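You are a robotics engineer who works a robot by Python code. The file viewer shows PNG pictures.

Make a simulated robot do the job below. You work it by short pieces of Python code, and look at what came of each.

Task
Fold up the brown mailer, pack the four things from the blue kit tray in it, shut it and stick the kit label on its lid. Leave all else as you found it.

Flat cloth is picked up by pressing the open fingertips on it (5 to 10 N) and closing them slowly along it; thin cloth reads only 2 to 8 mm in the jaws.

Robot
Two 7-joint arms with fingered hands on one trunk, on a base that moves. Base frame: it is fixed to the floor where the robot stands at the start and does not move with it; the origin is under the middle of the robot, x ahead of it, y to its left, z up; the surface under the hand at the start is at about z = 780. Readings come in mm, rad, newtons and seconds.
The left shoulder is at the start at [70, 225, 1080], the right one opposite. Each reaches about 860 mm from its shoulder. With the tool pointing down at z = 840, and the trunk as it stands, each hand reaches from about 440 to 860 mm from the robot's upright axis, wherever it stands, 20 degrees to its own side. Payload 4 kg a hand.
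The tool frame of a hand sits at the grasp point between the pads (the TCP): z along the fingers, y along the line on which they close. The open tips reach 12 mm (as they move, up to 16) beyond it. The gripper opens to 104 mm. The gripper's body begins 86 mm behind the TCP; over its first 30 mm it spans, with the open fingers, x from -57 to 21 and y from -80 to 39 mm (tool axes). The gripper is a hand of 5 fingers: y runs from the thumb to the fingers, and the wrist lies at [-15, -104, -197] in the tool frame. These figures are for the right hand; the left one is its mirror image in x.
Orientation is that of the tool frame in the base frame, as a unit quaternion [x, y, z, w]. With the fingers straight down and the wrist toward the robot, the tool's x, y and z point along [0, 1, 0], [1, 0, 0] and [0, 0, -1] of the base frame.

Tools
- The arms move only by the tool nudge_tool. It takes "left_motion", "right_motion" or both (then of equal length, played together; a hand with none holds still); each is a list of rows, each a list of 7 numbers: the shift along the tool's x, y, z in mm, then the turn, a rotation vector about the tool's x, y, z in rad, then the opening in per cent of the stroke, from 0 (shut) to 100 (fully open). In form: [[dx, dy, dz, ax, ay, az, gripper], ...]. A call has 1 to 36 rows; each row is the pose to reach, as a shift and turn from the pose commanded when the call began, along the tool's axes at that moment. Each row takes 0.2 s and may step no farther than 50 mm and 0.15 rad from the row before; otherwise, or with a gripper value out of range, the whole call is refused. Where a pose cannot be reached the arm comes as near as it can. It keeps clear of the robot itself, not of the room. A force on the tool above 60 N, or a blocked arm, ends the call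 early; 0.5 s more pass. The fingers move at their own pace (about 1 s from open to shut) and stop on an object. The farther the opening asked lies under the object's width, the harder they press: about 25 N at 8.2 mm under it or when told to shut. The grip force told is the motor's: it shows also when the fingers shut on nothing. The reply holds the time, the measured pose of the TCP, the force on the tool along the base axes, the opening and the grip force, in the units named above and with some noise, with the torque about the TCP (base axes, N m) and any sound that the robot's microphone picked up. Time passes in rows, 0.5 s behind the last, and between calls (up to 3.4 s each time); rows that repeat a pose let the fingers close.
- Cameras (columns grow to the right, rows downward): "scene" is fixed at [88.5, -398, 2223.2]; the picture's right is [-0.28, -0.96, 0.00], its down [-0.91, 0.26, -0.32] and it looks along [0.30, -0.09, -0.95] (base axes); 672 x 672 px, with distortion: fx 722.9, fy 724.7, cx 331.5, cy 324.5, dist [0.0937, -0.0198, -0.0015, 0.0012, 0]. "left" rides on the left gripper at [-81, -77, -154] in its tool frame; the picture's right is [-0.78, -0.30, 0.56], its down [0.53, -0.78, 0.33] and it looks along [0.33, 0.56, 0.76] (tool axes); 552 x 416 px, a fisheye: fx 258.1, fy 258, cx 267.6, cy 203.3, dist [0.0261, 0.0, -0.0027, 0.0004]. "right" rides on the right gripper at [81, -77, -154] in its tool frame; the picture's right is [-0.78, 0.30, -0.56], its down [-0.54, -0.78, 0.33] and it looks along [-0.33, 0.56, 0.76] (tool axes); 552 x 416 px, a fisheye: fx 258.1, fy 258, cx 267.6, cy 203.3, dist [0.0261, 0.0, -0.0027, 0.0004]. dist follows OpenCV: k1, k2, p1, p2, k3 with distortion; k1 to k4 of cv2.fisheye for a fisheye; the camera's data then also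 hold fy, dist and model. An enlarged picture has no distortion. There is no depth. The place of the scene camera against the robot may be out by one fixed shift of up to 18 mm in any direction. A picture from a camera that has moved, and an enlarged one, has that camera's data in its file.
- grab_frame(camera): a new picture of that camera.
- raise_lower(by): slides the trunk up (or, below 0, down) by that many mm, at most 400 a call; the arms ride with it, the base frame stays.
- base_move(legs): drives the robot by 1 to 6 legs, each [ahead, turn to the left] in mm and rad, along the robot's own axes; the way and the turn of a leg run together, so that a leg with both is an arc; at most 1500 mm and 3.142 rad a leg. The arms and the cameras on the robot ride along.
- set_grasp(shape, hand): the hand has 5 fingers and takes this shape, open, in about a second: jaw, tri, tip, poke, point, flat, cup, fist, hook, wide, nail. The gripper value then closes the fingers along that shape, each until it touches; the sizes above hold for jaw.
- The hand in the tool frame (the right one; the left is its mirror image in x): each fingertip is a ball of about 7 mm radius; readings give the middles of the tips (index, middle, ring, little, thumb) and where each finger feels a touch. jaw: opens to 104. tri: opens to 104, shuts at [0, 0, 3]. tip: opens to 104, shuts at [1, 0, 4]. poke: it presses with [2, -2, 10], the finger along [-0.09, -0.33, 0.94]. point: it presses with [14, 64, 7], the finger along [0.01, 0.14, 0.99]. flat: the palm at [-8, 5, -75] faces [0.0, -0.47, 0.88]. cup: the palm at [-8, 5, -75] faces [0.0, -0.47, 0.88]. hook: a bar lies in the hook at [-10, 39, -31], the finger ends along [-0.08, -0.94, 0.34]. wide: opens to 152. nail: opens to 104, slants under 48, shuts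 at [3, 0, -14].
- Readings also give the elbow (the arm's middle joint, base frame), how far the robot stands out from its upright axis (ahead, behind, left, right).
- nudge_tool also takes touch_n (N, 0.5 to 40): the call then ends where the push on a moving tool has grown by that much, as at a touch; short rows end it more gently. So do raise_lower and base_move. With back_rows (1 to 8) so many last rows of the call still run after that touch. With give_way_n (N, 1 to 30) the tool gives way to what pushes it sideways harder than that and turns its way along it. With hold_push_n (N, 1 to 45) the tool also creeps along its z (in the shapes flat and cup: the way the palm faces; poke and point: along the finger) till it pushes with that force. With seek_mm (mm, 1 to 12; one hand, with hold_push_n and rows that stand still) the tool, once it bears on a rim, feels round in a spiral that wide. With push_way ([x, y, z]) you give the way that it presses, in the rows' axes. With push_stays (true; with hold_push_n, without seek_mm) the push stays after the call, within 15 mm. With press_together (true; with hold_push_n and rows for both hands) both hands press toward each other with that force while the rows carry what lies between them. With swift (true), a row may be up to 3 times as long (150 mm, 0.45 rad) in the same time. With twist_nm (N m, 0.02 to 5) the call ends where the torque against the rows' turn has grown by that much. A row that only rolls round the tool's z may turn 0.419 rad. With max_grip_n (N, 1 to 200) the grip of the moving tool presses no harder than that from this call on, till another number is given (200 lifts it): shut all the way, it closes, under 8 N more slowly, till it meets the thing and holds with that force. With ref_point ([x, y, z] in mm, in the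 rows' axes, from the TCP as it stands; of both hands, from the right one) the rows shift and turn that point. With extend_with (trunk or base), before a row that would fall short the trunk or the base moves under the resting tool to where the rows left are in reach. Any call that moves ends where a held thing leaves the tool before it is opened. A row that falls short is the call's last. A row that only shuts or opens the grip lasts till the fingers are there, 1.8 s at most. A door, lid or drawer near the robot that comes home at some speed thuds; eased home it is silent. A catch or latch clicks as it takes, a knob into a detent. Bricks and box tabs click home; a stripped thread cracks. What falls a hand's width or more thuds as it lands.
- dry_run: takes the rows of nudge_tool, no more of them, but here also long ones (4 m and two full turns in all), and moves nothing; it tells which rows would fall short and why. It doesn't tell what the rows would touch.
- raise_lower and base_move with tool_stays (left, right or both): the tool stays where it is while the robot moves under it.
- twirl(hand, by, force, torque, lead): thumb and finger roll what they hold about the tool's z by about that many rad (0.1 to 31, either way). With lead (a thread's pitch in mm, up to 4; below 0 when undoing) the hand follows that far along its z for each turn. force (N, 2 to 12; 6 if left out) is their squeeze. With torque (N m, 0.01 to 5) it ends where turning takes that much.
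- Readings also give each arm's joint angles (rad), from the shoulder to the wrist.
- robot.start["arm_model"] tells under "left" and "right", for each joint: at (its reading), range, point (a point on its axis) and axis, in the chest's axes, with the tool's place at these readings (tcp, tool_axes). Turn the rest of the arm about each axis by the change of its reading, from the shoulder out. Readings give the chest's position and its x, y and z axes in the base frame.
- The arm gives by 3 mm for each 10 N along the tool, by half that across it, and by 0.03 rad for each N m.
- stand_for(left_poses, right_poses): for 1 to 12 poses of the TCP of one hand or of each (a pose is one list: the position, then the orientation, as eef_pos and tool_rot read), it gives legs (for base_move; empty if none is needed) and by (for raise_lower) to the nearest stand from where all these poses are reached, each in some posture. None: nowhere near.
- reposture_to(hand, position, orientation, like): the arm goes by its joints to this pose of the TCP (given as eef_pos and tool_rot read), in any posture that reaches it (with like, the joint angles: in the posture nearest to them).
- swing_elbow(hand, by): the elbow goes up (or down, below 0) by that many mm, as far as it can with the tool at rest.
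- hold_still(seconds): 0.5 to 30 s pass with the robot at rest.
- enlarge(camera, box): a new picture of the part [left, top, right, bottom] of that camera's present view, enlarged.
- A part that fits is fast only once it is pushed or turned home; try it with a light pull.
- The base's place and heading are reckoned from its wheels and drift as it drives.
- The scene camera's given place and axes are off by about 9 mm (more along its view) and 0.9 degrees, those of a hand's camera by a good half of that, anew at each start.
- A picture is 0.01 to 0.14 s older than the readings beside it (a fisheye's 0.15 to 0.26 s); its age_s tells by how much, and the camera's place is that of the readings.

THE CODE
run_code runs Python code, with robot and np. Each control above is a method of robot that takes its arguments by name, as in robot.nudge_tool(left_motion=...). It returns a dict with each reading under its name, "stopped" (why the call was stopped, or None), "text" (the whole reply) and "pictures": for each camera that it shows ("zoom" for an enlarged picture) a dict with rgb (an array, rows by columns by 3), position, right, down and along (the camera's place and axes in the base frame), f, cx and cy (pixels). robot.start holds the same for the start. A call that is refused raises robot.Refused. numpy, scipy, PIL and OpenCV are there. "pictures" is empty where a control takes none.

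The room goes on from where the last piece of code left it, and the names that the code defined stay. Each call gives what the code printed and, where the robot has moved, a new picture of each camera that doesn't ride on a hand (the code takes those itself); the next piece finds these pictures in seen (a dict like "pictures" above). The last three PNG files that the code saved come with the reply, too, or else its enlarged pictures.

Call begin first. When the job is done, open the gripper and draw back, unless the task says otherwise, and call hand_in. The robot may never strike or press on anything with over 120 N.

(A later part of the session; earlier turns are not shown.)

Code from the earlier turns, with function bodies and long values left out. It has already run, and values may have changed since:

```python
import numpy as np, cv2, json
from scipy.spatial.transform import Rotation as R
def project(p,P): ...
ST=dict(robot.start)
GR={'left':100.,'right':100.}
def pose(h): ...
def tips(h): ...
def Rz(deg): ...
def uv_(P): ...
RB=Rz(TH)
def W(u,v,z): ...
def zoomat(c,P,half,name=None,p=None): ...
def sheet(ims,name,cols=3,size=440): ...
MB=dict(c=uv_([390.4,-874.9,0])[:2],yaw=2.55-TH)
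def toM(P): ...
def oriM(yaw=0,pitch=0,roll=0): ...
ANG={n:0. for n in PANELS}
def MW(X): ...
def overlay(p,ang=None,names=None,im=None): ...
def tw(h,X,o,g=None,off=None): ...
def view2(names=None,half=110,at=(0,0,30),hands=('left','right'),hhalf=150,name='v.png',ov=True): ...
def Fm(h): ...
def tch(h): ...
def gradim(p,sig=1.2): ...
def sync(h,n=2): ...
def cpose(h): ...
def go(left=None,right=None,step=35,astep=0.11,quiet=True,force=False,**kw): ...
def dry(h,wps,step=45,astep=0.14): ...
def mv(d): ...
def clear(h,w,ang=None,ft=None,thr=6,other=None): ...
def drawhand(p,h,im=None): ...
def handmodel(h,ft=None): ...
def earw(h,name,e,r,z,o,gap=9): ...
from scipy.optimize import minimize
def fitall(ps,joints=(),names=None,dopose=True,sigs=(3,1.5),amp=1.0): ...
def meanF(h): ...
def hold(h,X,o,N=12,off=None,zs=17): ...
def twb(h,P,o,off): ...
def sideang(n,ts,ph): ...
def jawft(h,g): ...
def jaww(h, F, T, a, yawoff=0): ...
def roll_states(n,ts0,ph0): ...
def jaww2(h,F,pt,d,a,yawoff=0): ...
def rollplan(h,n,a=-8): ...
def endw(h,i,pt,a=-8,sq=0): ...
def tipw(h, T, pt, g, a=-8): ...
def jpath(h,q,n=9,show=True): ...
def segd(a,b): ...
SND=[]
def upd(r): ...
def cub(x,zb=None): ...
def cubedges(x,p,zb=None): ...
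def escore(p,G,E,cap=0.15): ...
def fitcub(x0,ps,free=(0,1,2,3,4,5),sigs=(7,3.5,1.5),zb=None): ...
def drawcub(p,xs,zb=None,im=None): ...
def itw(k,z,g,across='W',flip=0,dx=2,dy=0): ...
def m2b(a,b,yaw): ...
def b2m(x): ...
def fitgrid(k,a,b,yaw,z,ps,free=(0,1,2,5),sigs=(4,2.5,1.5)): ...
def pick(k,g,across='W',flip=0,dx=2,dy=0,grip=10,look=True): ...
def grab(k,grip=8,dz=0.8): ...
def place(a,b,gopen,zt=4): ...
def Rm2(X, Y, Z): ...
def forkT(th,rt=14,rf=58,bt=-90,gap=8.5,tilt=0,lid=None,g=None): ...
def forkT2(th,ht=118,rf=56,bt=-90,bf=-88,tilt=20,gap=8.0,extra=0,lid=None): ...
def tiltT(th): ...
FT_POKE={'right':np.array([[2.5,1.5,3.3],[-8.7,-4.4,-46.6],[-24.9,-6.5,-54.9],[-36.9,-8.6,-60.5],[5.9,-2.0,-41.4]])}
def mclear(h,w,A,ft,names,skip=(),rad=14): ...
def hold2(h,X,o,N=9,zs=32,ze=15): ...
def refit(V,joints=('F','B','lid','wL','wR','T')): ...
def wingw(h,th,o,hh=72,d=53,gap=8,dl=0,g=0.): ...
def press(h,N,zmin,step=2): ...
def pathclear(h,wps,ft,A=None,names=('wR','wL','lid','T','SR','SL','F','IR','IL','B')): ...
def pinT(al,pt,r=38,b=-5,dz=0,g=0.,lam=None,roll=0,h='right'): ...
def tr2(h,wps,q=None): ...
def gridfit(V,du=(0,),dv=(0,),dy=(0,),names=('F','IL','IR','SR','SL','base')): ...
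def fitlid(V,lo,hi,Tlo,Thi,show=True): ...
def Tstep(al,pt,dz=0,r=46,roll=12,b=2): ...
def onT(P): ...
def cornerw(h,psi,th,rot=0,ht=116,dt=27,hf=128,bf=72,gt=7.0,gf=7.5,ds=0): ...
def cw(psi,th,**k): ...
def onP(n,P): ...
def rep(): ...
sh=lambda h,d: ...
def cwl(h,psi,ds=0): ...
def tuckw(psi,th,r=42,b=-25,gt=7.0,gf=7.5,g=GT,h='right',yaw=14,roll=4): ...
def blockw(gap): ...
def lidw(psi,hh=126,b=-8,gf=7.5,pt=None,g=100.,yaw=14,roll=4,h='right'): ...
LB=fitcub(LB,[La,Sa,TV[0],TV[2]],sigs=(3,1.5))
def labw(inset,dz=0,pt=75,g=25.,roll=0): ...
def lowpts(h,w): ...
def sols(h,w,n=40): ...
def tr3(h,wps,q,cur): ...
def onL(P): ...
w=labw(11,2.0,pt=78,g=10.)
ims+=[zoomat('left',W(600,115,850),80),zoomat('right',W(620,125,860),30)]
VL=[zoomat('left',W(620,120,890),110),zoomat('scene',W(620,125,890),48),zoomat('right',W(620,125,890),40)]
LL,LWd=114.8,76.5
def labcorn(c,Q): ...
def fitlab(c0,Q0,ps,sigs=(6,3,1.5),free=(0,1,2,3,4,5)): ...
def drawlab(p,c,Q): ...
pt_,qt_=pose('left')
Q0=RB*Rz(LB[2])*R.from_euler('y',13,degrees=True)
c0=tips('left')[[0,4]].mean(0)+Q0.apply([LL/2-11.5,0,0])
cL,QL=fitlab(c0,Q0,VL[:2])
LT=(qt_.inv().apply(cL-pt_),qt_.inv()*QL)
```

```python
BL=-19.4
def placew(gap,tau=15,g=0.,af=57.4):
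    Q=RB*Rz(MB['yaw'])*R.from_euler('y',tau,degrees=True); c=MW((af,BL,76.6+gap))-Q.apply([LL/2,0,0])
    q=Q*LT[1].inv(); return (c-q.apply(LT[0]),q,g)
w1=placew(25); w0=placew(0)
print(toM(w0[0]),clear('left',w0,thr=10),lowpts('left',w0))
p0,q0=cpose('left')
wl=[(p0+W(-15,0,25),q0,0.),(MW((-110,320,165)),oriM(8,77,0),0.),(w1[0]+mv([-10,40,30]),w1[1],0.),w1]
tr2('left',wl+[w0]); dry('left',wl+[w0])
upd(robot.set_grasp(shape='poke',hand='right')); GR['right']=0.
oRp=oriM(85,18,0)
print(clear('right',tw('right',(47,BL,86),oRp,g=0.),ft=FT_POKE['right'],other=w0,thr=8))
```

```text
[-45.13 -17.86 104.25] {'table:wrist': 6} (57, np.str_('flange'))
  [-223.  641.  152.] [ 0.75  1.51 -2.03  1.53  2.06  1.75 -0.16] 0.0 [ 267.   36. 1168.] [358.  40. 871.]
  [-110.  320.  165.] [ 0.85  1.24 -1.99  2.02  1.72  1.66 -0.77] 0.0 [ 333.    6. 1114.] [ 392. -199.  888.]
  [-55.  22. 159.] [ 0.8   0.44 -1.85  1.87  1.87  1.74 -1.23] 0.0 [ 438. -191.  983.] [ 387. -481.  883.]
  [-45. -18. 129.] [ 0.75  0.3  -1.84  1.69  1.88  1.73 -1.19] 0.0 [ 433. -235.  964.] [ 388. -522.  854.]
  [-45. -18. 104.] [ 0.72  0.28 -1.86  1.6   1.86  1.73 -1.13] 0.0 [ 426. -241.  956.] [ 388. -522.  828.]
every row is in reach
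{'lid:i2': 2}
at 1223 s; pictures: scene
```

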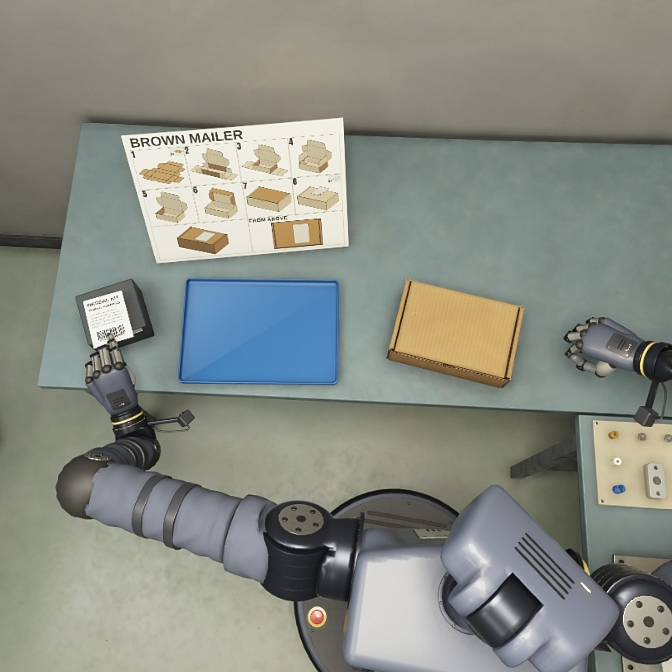

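```python
r=go(left=wl,step=18,astep=0.07)
print(r['stopped'],tch('left'),ST['left_joint angles'])
upd(robot.hold_still(seconds=0.5))
V=view2(half=80,at=(0,-10,90),ov=False,hhalf=130,name='v2.png')
fitall(V,joints=('F','lid'),names=['F','lid','SL','SR','IL','IR'],sigs=(2,1.5),amp=0.5)
pt_,qt_=pose('left'); cL,QL=fitlab(pt_+qt_.apply(LT[0]),qt_*LT[1],V,sigs=(3,1.5))
print(toM(labcorn(cL,QL)).round(1),((RB*Rz(MB['yaw'])).inv()*QL).as_euler('ZYX',degrees=True).round(1))
sheet([overlay(p,names=['F','lid','SL','SR'],im=drawlab(p,cL,QL)) for p in V],'v.png',3,600)
```

```text
None  [[-0.3, -1.0, 3.6], -, -, -, [-1.0, -1.2, 2.8]] [0.714, 0.311, -1.798, 1.684, 1.834, 1.695, -1.208]
pose [ 645.1 -566.1] -11.96 {'F': 91.2, 'lid': 89.3}
[[ 56.6  17.6  95.8]
 [-53.2  16.6 129.2]
 [-53.2 -59.8 127.1]
 [ 56.6 -58.9  93.7]] [ 0.5 16.9  1.6]
at 1233 s; pictures: scene, v2.png, v.png
```

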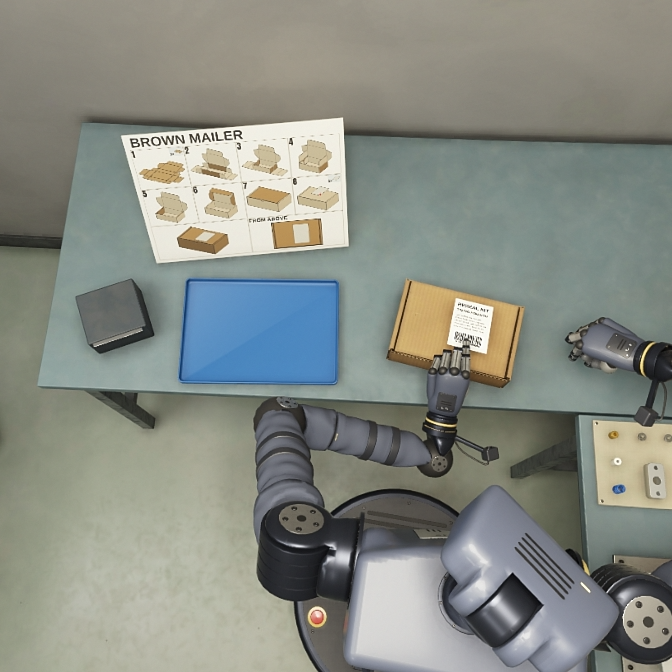

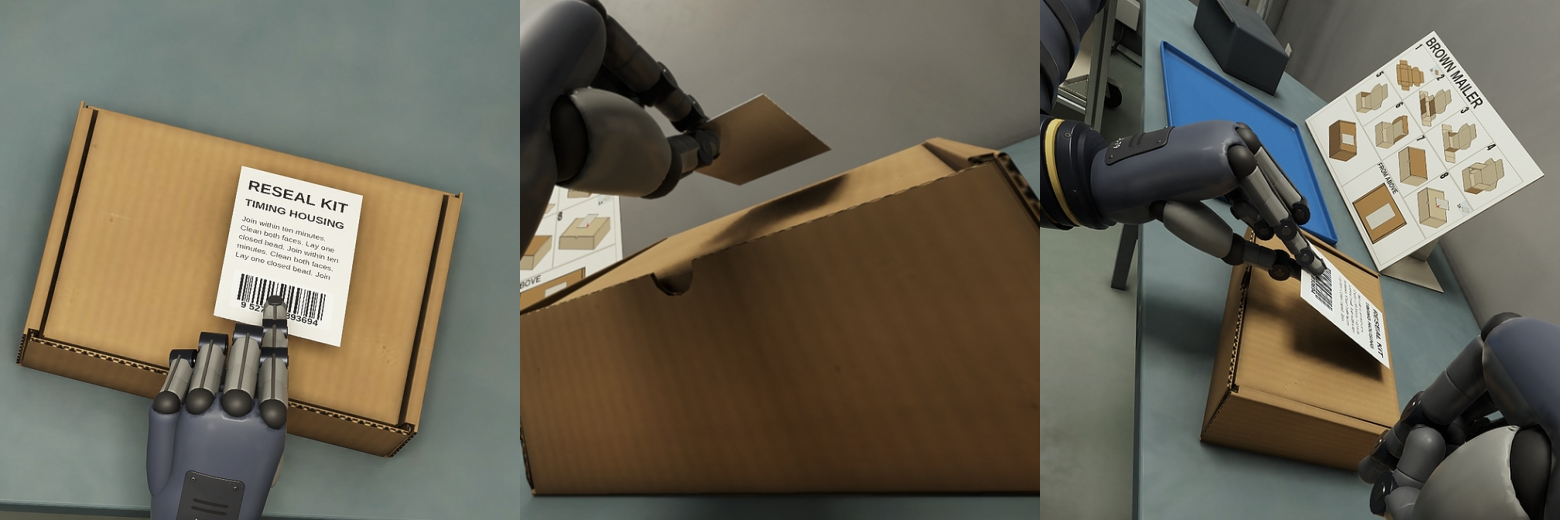

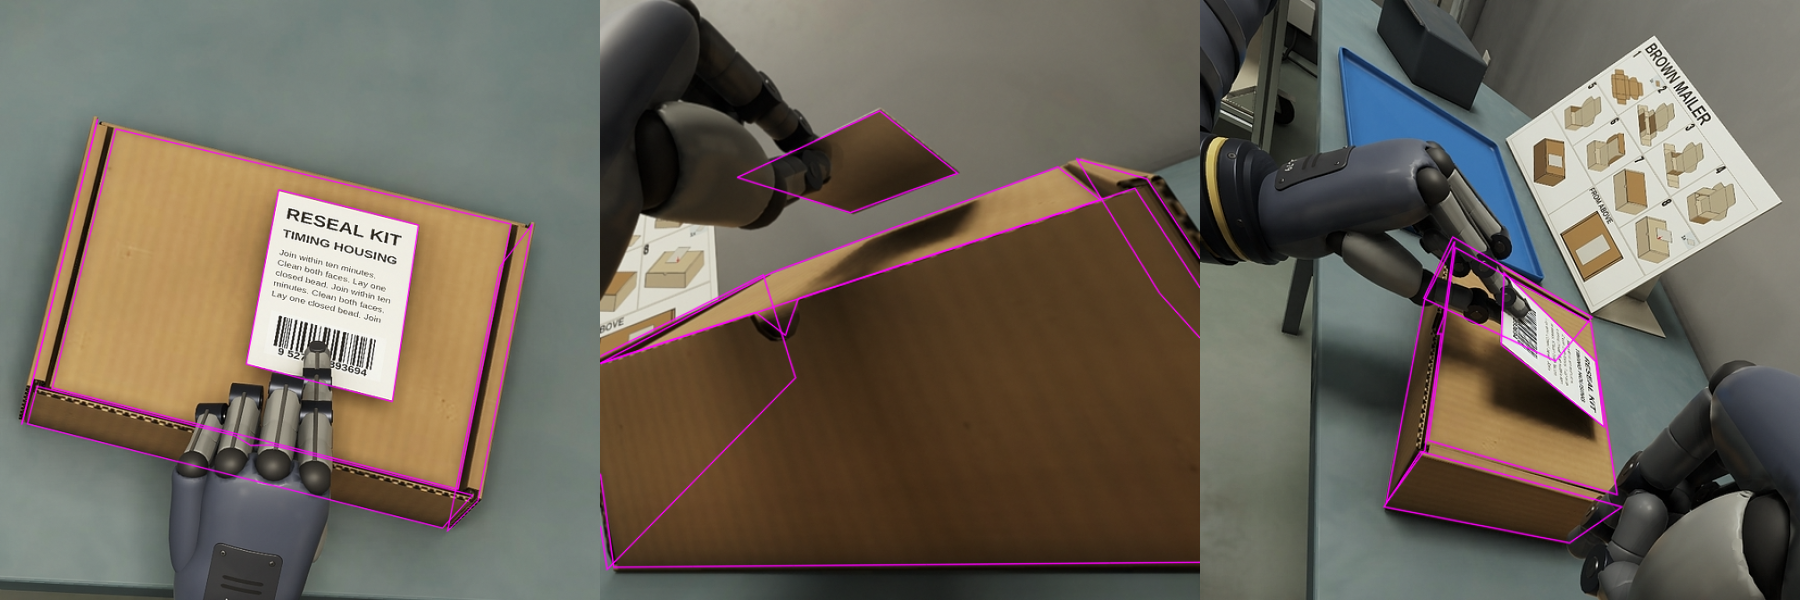

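```python
LT=(qt_.inv().apply(cL-pt_),qt_.inv()*QL)
ANG.update(lid=90,F=89.5)
sync('left'); off=cpose('left')[0]-pt_; print(off.round(1))
r=go(left=[placew(8,af=58.5)],step=4); r=go(left=[placew(-0.5,af=58.5)],step=1.5,touch_n=1.5)
print(meanF('left'),tch('left'),toM(tips('left'))[[0,4]].round(1))
go(right=[tw('right',(40,-90,140),oRp,g=0.),tw('right',(47,BL,110),oRp,g=0.)],step=20)
V=view2(half=80,at=(0,-10,90),ov=False,hhalf=130,name='v2.png')
pt_,qt_=pose('left'); cL,QL=fitlab(pt_+qt_.apply(LT[0]),qt_*LT[1],V,sigs=(2,1.5))
print(toM(labcorn(cL,QL)).round(1),((RB*Rz(MB['yaw'])).inv()*QL).as_euler('ZYX',degrees=True).round(1))
```

```text
[-0.  -0.1 -0. ]
[-0. -0. -0.]  [[0.0, -0.2, 4.0], -, -, -, [-1.0, -1.0, 3.0]] [[-40.2 -14.9 109.2]
 [-42.2 -14.5  99.9]]
[[ 58.6  20.2  77.6]
 [-52.6  19.4 106.2]
 [-52.3 -57.1 105.1]
 [ 58.9 -56.3  76.5]] [ 0.4 14.4  0.8]
at 1239 s; pictures: scene, v2.png
```

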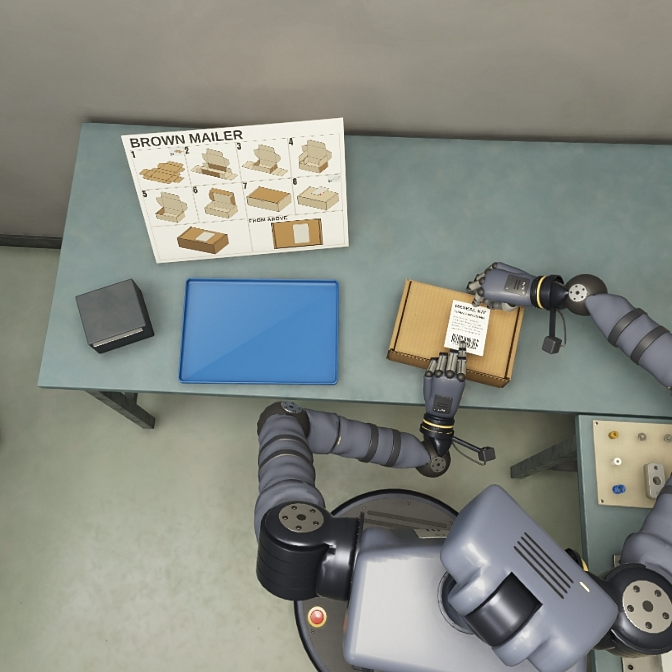

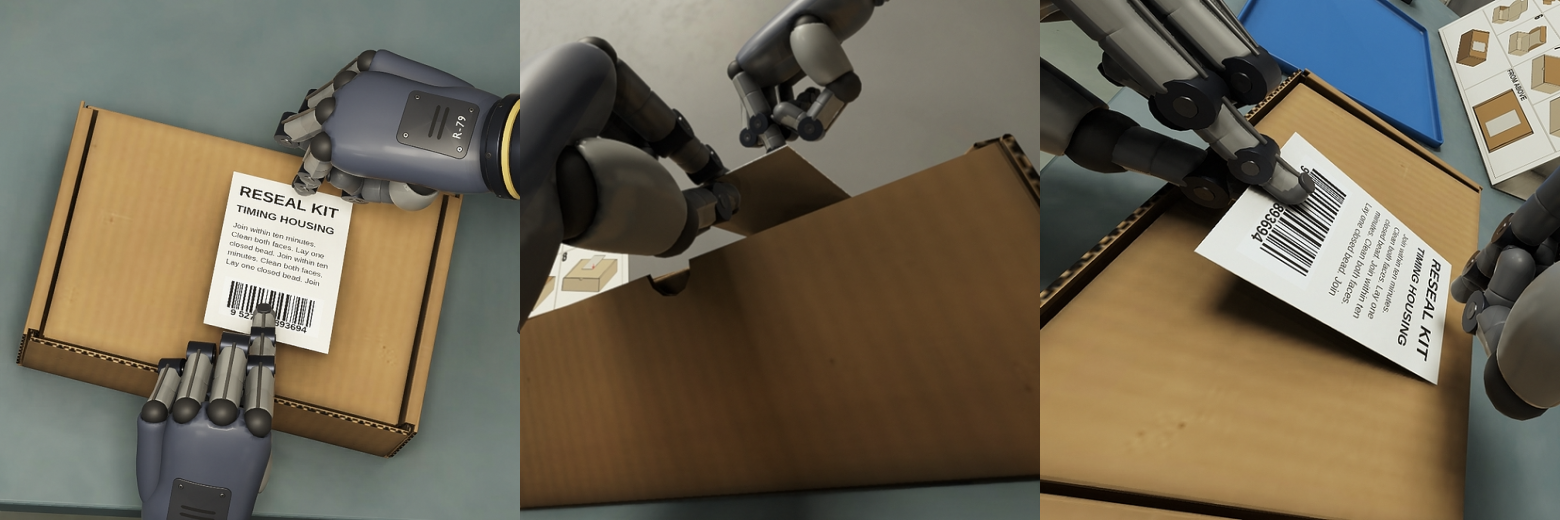

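```python
r=go(right=[tw('right',(49,BL,94),oRp,g=0.)],step=5,touch_n=2)
r=go(right=[tw('right',(49,BL,80),oRp,g=0.)],step=1,touch_n=1.5)
print(toM(tips('right'))[0].round(1),meanF('right'),tch('right'),meanF('left'))
F=meanF('right')
if F[2]<1.5:
    p0,q0=cpose('right'); go(right=[(p0-[0,0,1.2],q0,0.)],step=1); print(toM(tips('right'))[0].round(1),meanF('right'),tch('right'),meanF('left'))
pl,ql=cpose('left')
r=go(left=[(pl,ql,9.)]); r=go(left=[(pl,ql,9.)])
print(ST['left_opening'],toM(tips('left'))[[0,4]].round(1),tch('left'),meanF('left'),meanF('right'))
V=view2(half=80,at=(0,-10,90),ov=False,hhalf=130,name='v2.png')
```

```text
STOPPED: stopped in row 10 (right hand): the force on the tool changed by as much as was asked; the commanded pose now 
[ 50.8 -21.7  86.9] [ 0.2 -0.3  0.6]  [[5.2, 2.6, 9.8], -, -, -, -] [0.  0.  0.1]
[ 51.  -22.8  85.5] [ 0.3 -0.4  1.5]  [[4.7, 1.8, 10.3], -, -, -, -] [ 0.3 -0.   0.2]
13.2 [[-36.9 -14.2 115.2]
 [-44.3 -16.   90.7]]  [-, -, -, -, [0.1, -38.1, -28.9]] [ 1.4 -0.3  4.4] [ 0.1 -0.   0.4]
at 1251 s; pictures: scene, v2.png
```

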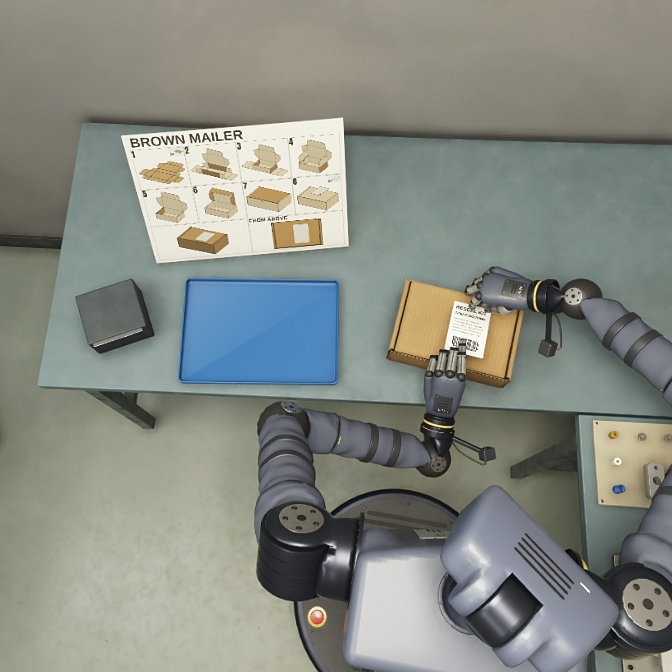

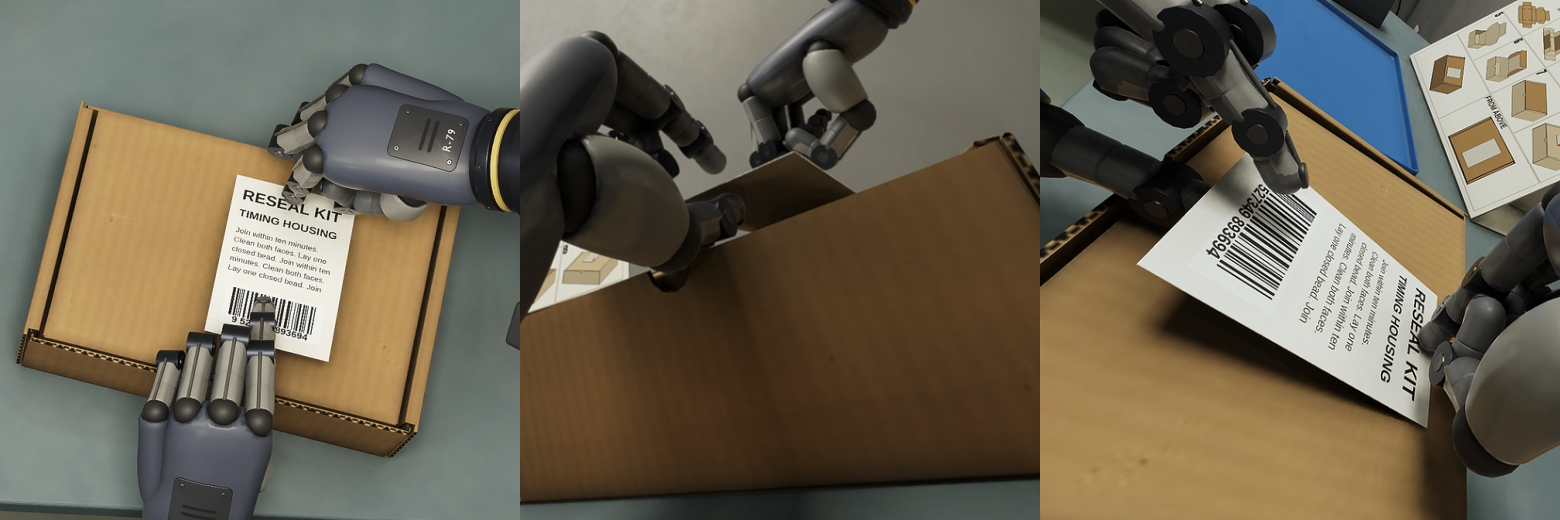

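```python
pl,ql=cpose('left'); pl=pl+[0,0,3]
r=go(left=[(pl,ql,9.)],step=1.5); print(meanF('left'),tch('left'))
p0,q0=cpose('right'); go(right=[(p0-[0,0,1.0],q0,0.)],step=1); print(meanF('right'),tch('right'))
V=view2(half=80,at=(0,-10,90),ov=False,hhalf=130,name='v1.png')
cL,QL=fitlab(cL+mv([-3,0,-2]),QL*R.from_euler('y',-2,degrees=True),V,sigs=(4,2,1.5))
print(toM(labcorn(cL,QL)).round(1),((RB*Rz(MB['yaw'])).inv()*QL).as_euler('ZYX',degrees=True).round(1))
r=go(left=[(pl+mv([-10,0,1]),ql,9.)],step=1.5); print(meanF('left'),tch('left'),meanF('right'))
V=view2(half=80,at=(0,-10,90),ov=False,hhalf=130,name='v2.png')
```

```text
[-0.1 -0.   0.5] 
[ 0.6 -0.6  2.4]  [[4.3, 5.3, 10.7], -, -, -, -]
[[ 56.4  17.8  78.1]
 [-55.4  18.4 104.3]
 [-55.9 -58.1 103.7]
 [ 55.8 -58.7  77.5]] [-0.3 13.2  0.5]
[ 0.1  0.1 -0.3]  [0.6 1.2 2.3]
at 1257 s; pictures: scene, v1.png, v2.png
```

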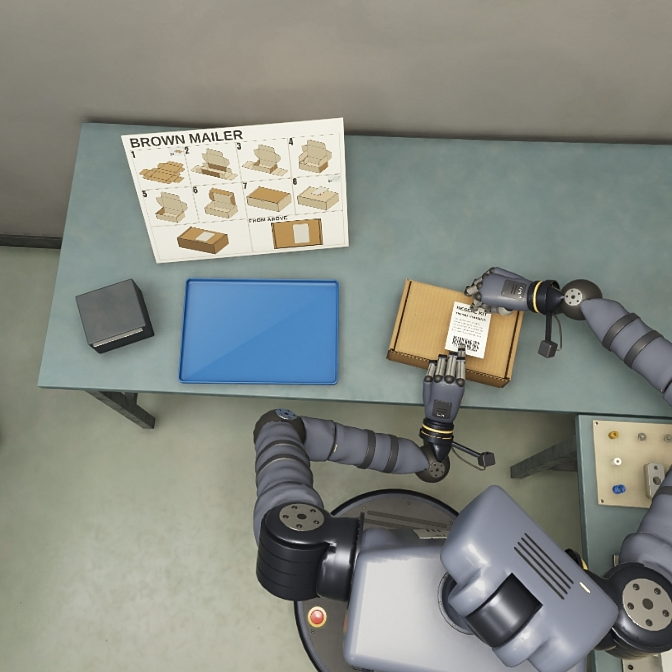

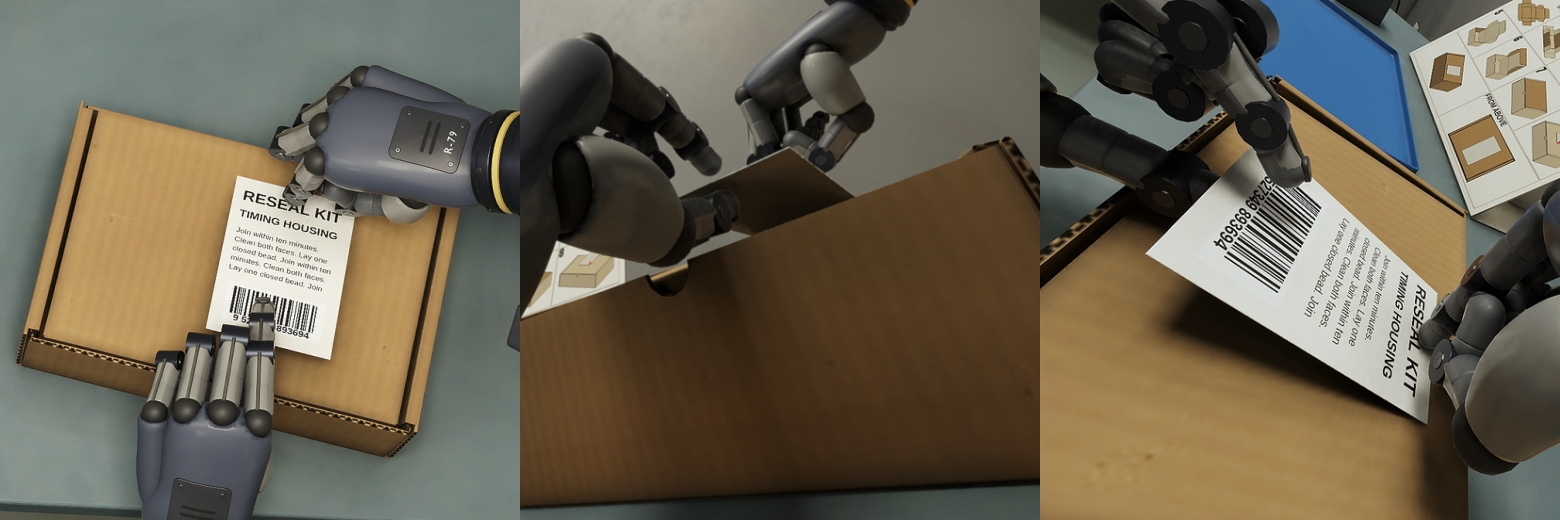

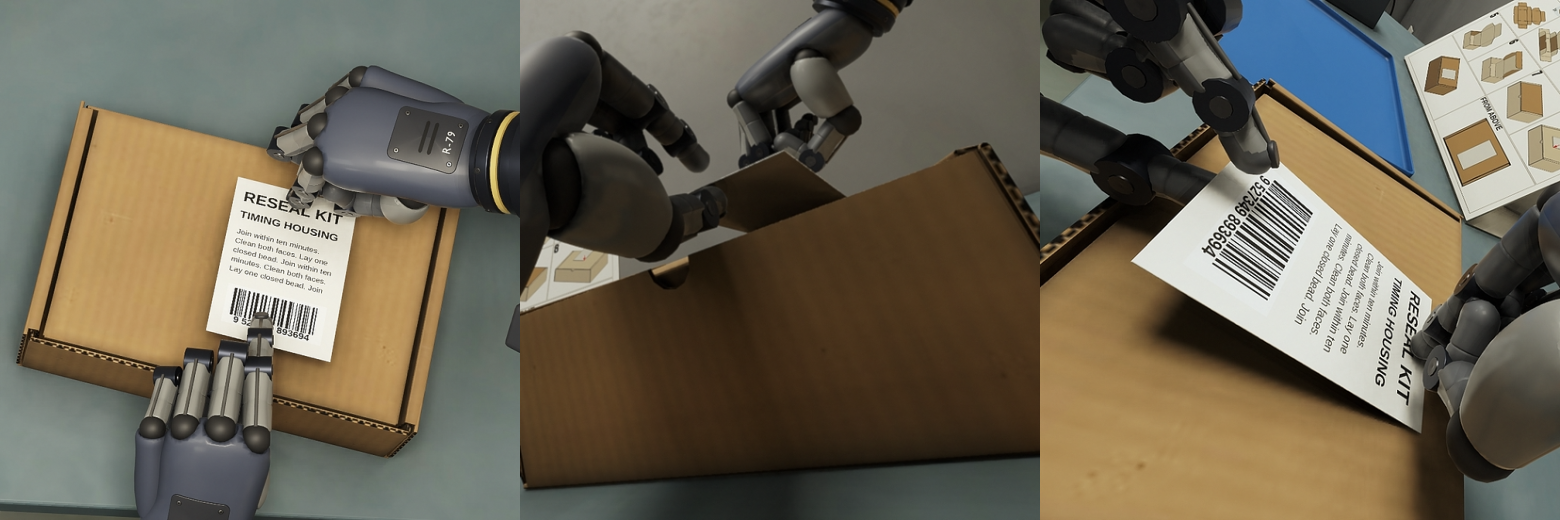

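```python
r=go(left=[(pl+mv([-24,0,0]),ql,9.)],step=1.2); print(meanF('left'),tch('left'),meanF('right'),tch('right'))
V=view2(half=80,at=(0,-10,90),ov=False,hhalf=130,name='v2.png')
```

```text
[-0.4  0.2 -0. ]  [-0.3  0.1  0.3]
at 1261 s; pictures: scene, v2.png
```

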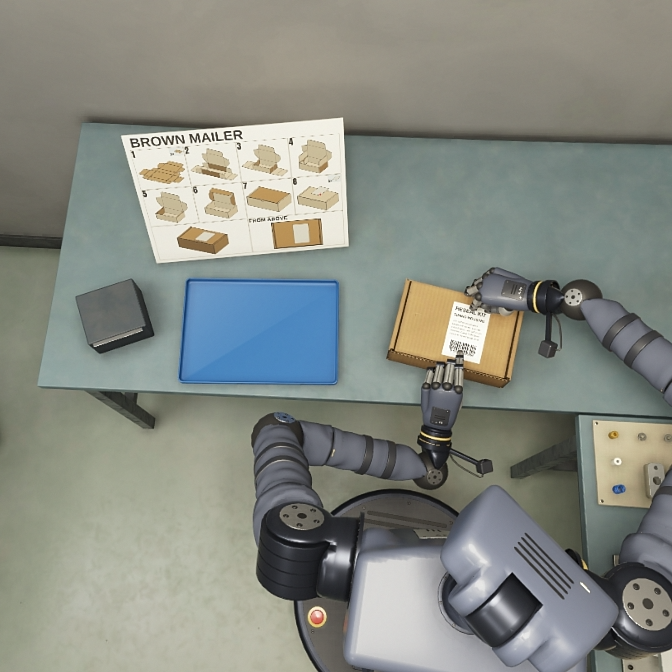

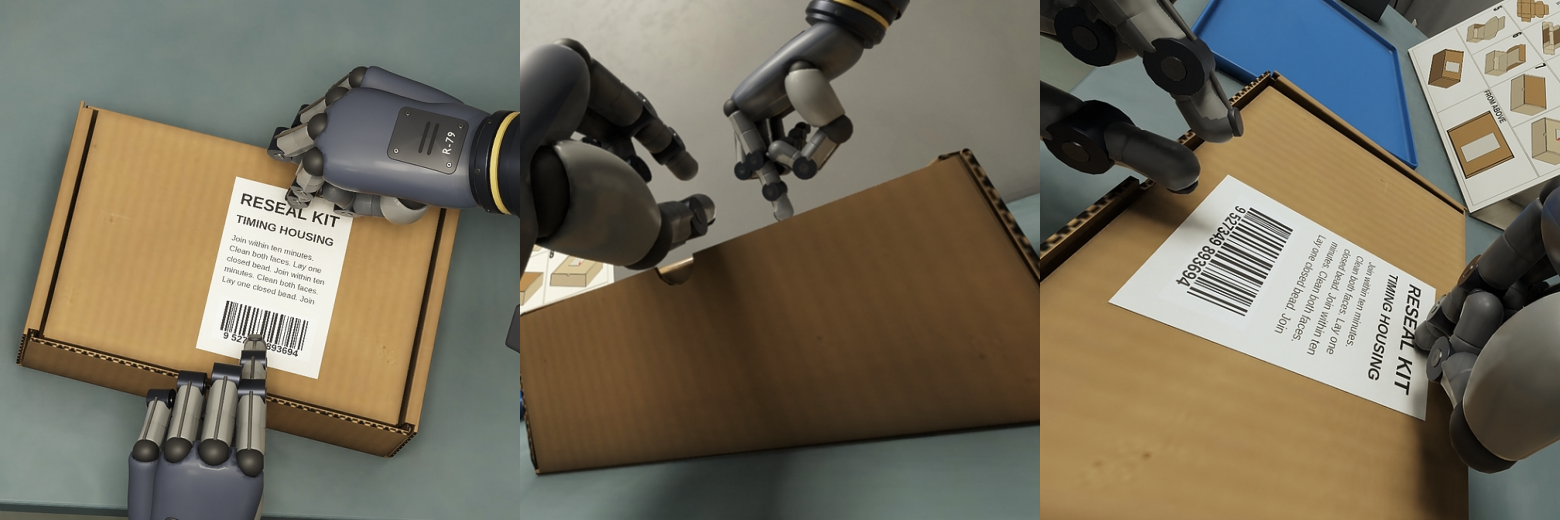

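```python
pl,ql=cpose('left')
go(left=[(pl+mv([-30,0,10]),ql,9.),(pl+mv([-50,120,45]),ql,9.),(MW((-110,260,160)),oriM(0,72,0),9.)],step=20)
p0,q0=cpose('right'); go(right=[(p0+[0,0,25],q0,0.),(p0+mv([20,-60,50]),q0,0.)],step=10)
V=view2(half=80,at=(0,-10,80),ov=False,hhalf=130,name='v2.png')
fitall(V,joints=('F','lid'),names=['F','lid','SL','SR','IL','IR'],sigs=(2,1.5),amp=0.5)
cL,QL=fitlab(MW((-1,-20,76.5)),RB*Rz(MB['yaw']),[V[0],V[2]],sigs=(3,1.5))
print(toM(labcorn(cL,QL)).round(1),((RB*Rz(MB['yaw'])).inv()*QL).as_euler('ZYX',degrees=True).round(1))
LC=toM(cL)
def dab(a,b,N=9):
    o=oRp
    go(right=[tw('right',(a,b,95),o,g=0.)],step=15)
    r=go(right=[tw('right',(a,b,76),o,g=0.)],step=2.5,touch_n=3)
    for k in range(4):
        F=meanF('right')
        if F[2]>N-1.2: break
        p0,q0=cpose('right'); go(right=[(p0-[0,0,min(2.5,(N-F[2])*0.4)],q0,0.)],step=2)
    F=meanF('right'); print((round(a),round(b)),F,toM(tips('right'))[0].round(1))
    p0,q0=cpose('right'); go(right=[(p0+[0,0,14],q0,0.)],step=5)
dab(LC[0],LC[1])
V=view2(half=80,at=(0,-10,80),ov=False,hhalf=130,name='v3.png')
```

```text
pose [ 646.3 -566.3] -11.98 {'F': 91.5, 'lid': 90.2}
[[ 55.   17.4  75.7]
 [-59.7  18.2  72.5]
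 [-60.2 -58.3  70.3]
 [ 54.6 -59.   73.4]] [-0.4 -1.6  1.7]
STOPPED: stopped in row 8 (right hand): the force on the tool changed by as much as was asked; the commanded pose now l
(-3, -20) [-1.6 -1.5 11. ] [ -3.3 -21.5  81.7]
at 1278 s; pictures: scene, v2.png, v3.png
```

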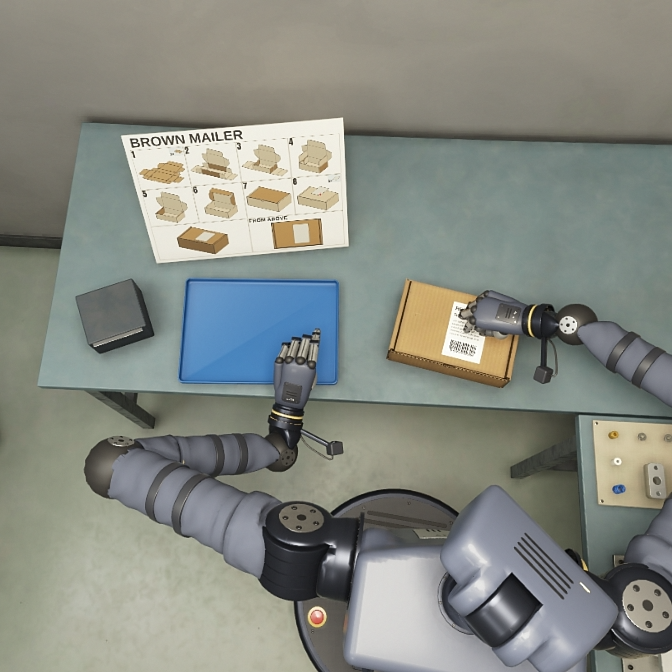

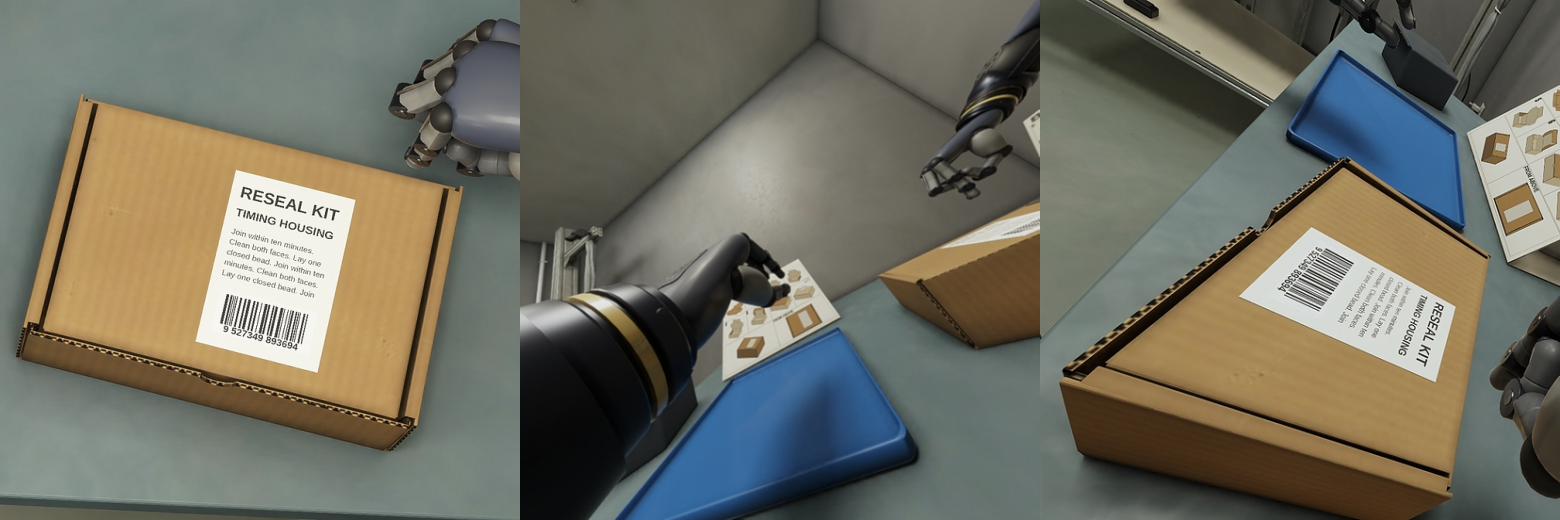

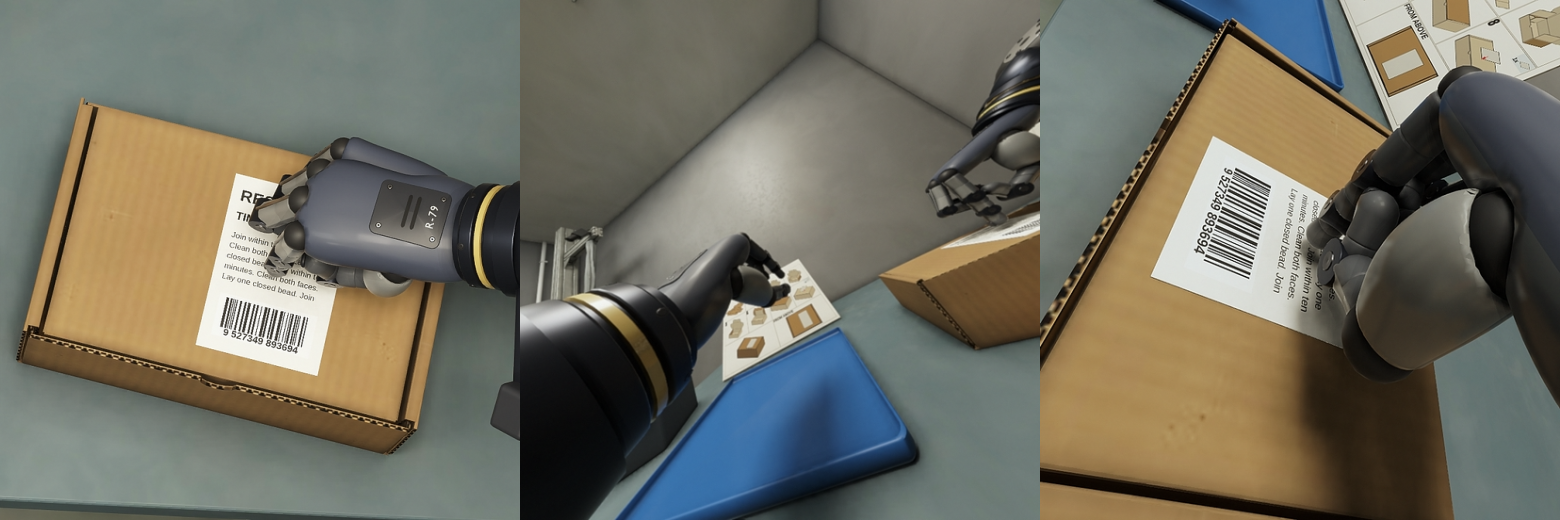

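```python
for a,b in ((44,26),(44,0),(44,-26),(22,0),(0,-27),(-44,-26),(-44,0),(-44,26),(-22,0),(0,27)):
    dab(LC[0]+a,LC[1]+b,N=8)
p0,q0=cpose('right'); go(right=[(p0+[0,0,20],q0,0.),tw('right',(55,-95,135),oRp,g=0.)],step=15)
V=view2(half=80,at=(0,-10,80),ov=False,hhalf=130,name='v3.png')
fitall(V,joints=('F','lid'),names=['F','lid','SL','SR','IL','IR'],sigs=(2,1.5),amp=0.5)
cL,QL=fitlab(MW((-2,-20,74)),RB*Rz(MB['yaw']),[V[0],V[2]],sigs=(3,1.5))
print(toM(labcorn(cL,QL)).round(1),((RB*Rz(MB['yaw'])).inv()*QL).as_euler('ZYX',degrees=True).round(1)); print(SND)
```

```text
STOPPED: stopped in row 7 (right hand): the force on the tool changed by as much as was asked; the commanded pose now l
(41, 6) [-0.1 -1.2  8.5] [41.   4.8 83.5]
STOPPED: stopped in row 8 (right hand): the force on the tool changed by as much as was asked; the commanded pose now l
(41, -20) [-0.8 -2.   7.4] [ 41.  -22.9  83.5]
STOPPED: stopped in row 7 (right hand): the force on the tool changed by as much as was asked; the commanded pose now l
(41, -46) [0.5 0.4 7.5] [ 42.1 -46.5  84.6]
STOPPED: stopped in row 7 (right hand): the force on the tool changed by as much as was asked; the commanded pose now l
(19, -20) [-2.2  0.   5.9] [ 20.5 -22.   81.7]
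STOPPED: stopped in row 8 (right hand): the force on the tool changed by as much as was asked; the commanded pose now l
(-3, -47) [-1.2  0.5  7.8] [ -0.8 -47.7  82.3]
STOPPED: stopped in row 8 (right hand): the force on the tool changed by as much as was asked; the commanded pose now l
(-47, -46) [0.  0.1 8.7] [-44.6 -46.   80.6]
STOPPED: stopped in row 8 (right hand): the force on the tool changed by as much as was asked; the commanded pose now l
(-47, -20) [-1.7  0.3  9.9] [-46.7 -21.1  81.4]
STOPPED: stopped in row 7 (right hand): the force on the tool changed by as much as was asked; the commanded pose now l
(-47, 6) [ 0.1 -0.6  7.1] [-45.2   6.   82.3]
STOPPED: stopped in row 8 (right hand): the force on the tool changed by as much as was asked; the commanded pose now l
(-25, -20) [ 0.1 -2.2  8.2] [-25.1 -23.5  81.4]
STOPPED: stopped in row 8 (right hand): the force on the tool changed by as much as was asked; the commanded pose now l
(-3, 7) [0.2 2.6 5.5] [-2.5  4.2 81.2]
pose [ 646.1 -566.3] -12.08 {'F': 91.1, 'lid': 90.0}
[[ 54.3  17.9  76.2]
 [-60.5  18.3  74.2]
 [-60.8 -58.2  73.3]
 [ 54.  -58.6  75.3]] [-0.2 -1.   0.7]
[(None, 'heard: click, click'), (None, 'heard: click, click')]
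at 1371 s; pictures: scene, v3.png
```

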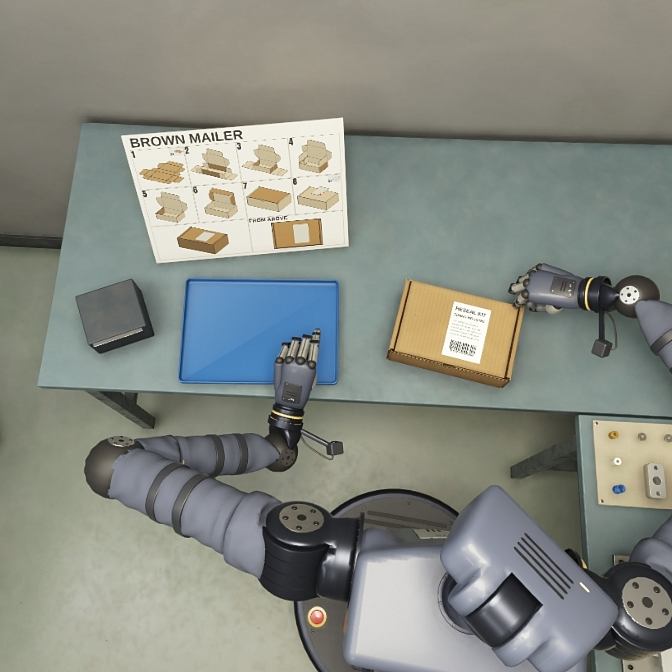

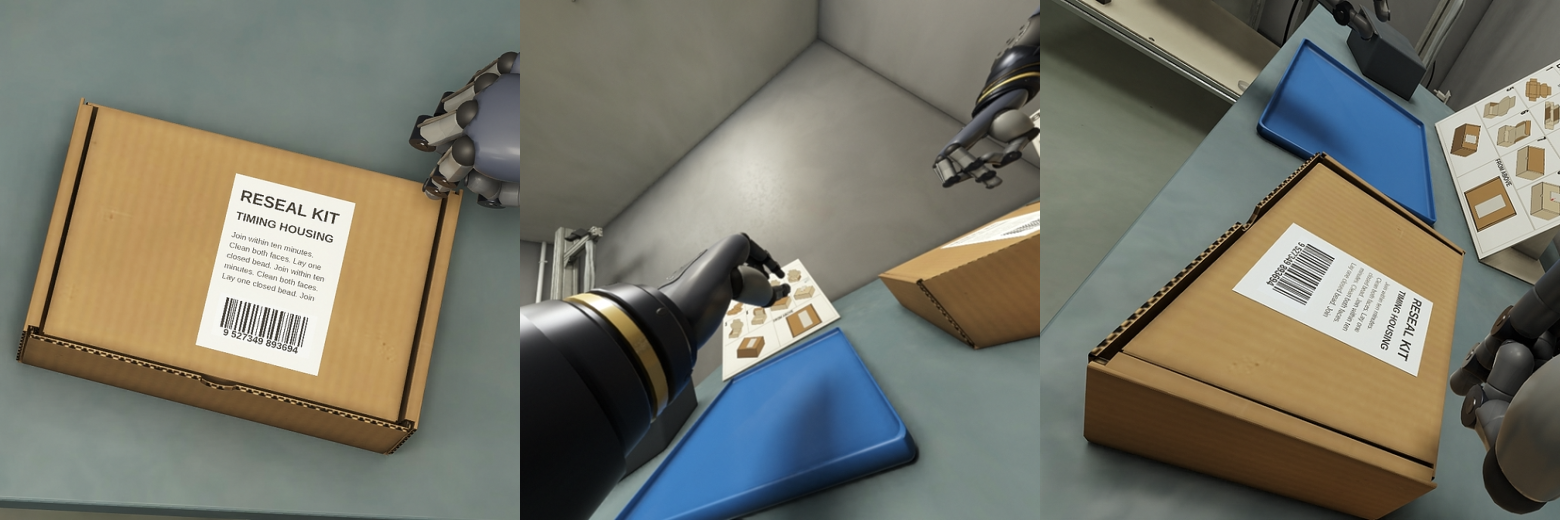

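```python
def labrel():
    V=view2(half=80,at=(0,-10,80),ov=False,hhalf=130,name='v3.png')
    fitall(V,joints=(),names=['F','lid','SL','SR','IL','IR'],sigs=(3,1.5),amp=1)
    cL,QL=fitlab(MW((-2,-20,75)),RB*Rz(MB['yaw']),[V[0],V[2]],sigs=(3,1.5))
    print('label',toM(cL).round(1),((RB*Rz(MB['yaw'])).inv()*QL).as_euler('ZYX',degrees=True).round(1))
    return V
go(right=[tw('right',(LC[0],LC[1],100),oRp,g=0.)],step=15)
r=go(right=[tw('right',(LC[0],LC[1],76),oRp,g=0.)],step=2,touch_n=3)
F=meanF('right')
if F[2]<3: p0,q0=cpose('right'); go(right=[(p0-[0,0,1.2],q0,0.)],step=1)
print(meanF('right')); p0,q0=cpose('right')
for d in (3,6,8):
    go(right=[(p0+mv([d,0,0]),q0,0.)],step=1); print(d,meanF('right'),toM(tips('right'))[0].round(1))
p0,q0=cpose('right'); go(right=[(p0+[0,0,20],q0,0.)],step=4); go(right=[tw('right',(55,-95,135),oRp,g=0.)],step=15)
V=labrel()
```

```text
STOPPED: stopped in row 12 (right hand): the force on the tool changed by as much as was asked; the commanded pose now 
[-0.2  0.2  2.3]
3 [-0.   1.7  4.1] [ -0.3 -20.4  82.7]
6 [-0.5  1.1  2.2] [  0.9 -26.9  83.9]
8 [-1.1  0.4  2.7] [  1.2 -28.9  83.1]
pose [ 646.  -566.2] -11.74 {}
label [ -2.9 -19.7  75.2] [-0.6 -1.3  0.5]
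at 1386 s; pictures: scene, v3.png
```

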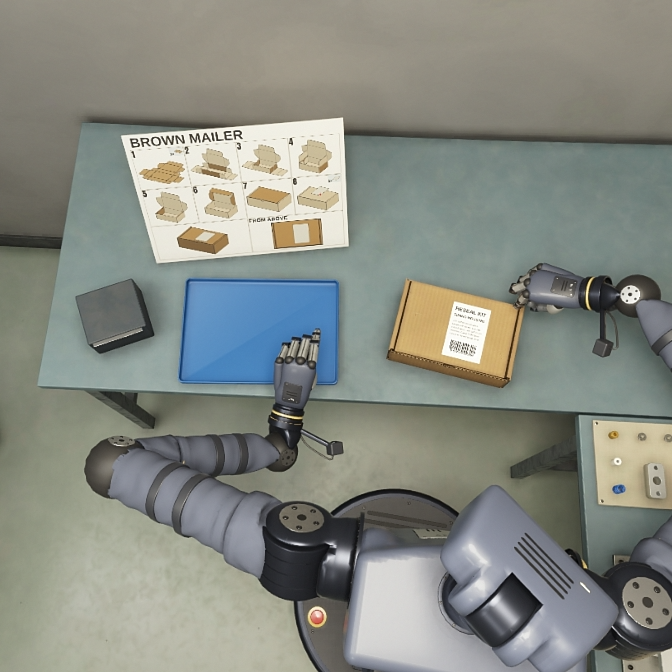

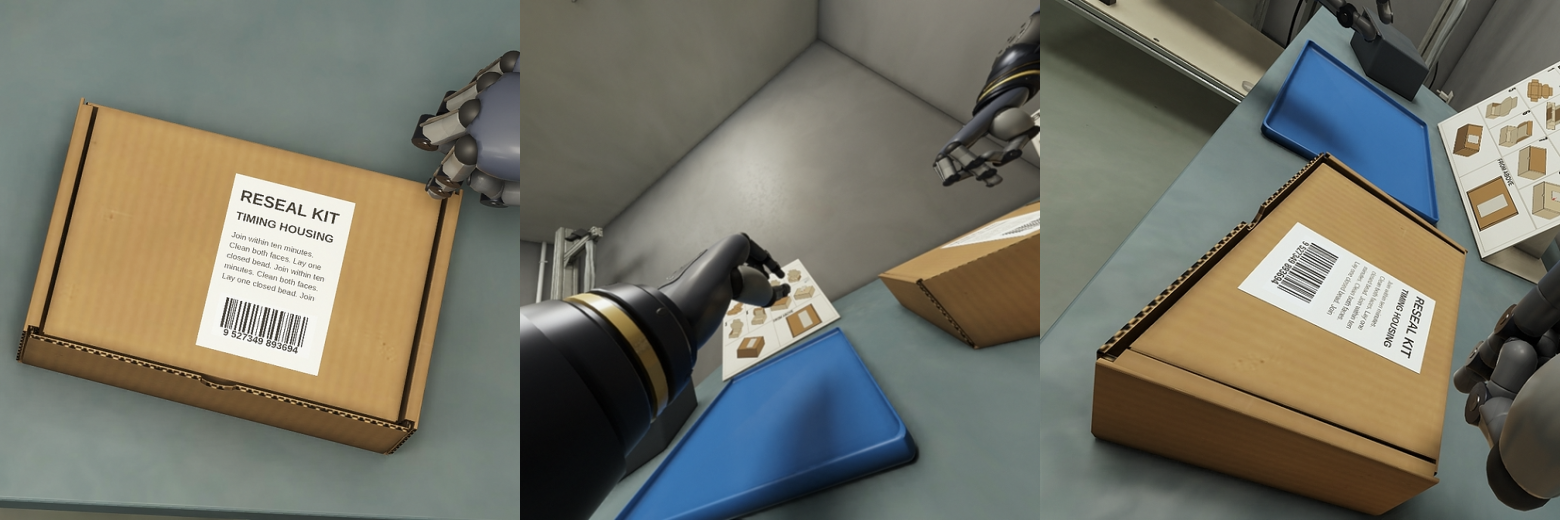

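```python
oT=oriM(55,50,0)
w=tw('right',(LC[0],LC[1],86),oT,g=0.); print(clear('right',w,ft=FT_POKE['right'],thr=12))
wps=[tw('right',(LC[0],LC[1]-10,125),oT,g=0.),tw('right',(LC[0],LC[1],98),oT,g=0.)]
print(pathclear('right',wps,FT_POKE['right'])); tr2('right',wps)
```

```text
{'lid:i2': 3, 'lid:t0': 6, 'lid:t1': 8, 'lid:t2': 9, 'F:t0': 11, 'T:t0': 12}
((14.9, 'lid:i2'), (np.float64(0.001989574559643738), np.float64(140.66272116240532), array([ 0.39,  0.68, -0.9 ,  1.8 ,  2.21, -0.04, -1.49])))
  [ -3. -35. 126.] [ 0.49  0.77 -0.99  1.87  2.27  0.02 -1.45] 0.001 [ 257. -967.  984.] [ 487. -760.  953.]
  [ -3. -25.  99.] [ 0.39  0.67 -0.9   1.79  2.22 -0.04 -1.5 ] 0.001 [ 247. -943.  956.] [ 490. -751.  926.]
at 1386 s; pictures: none, as the robot has not moved
```

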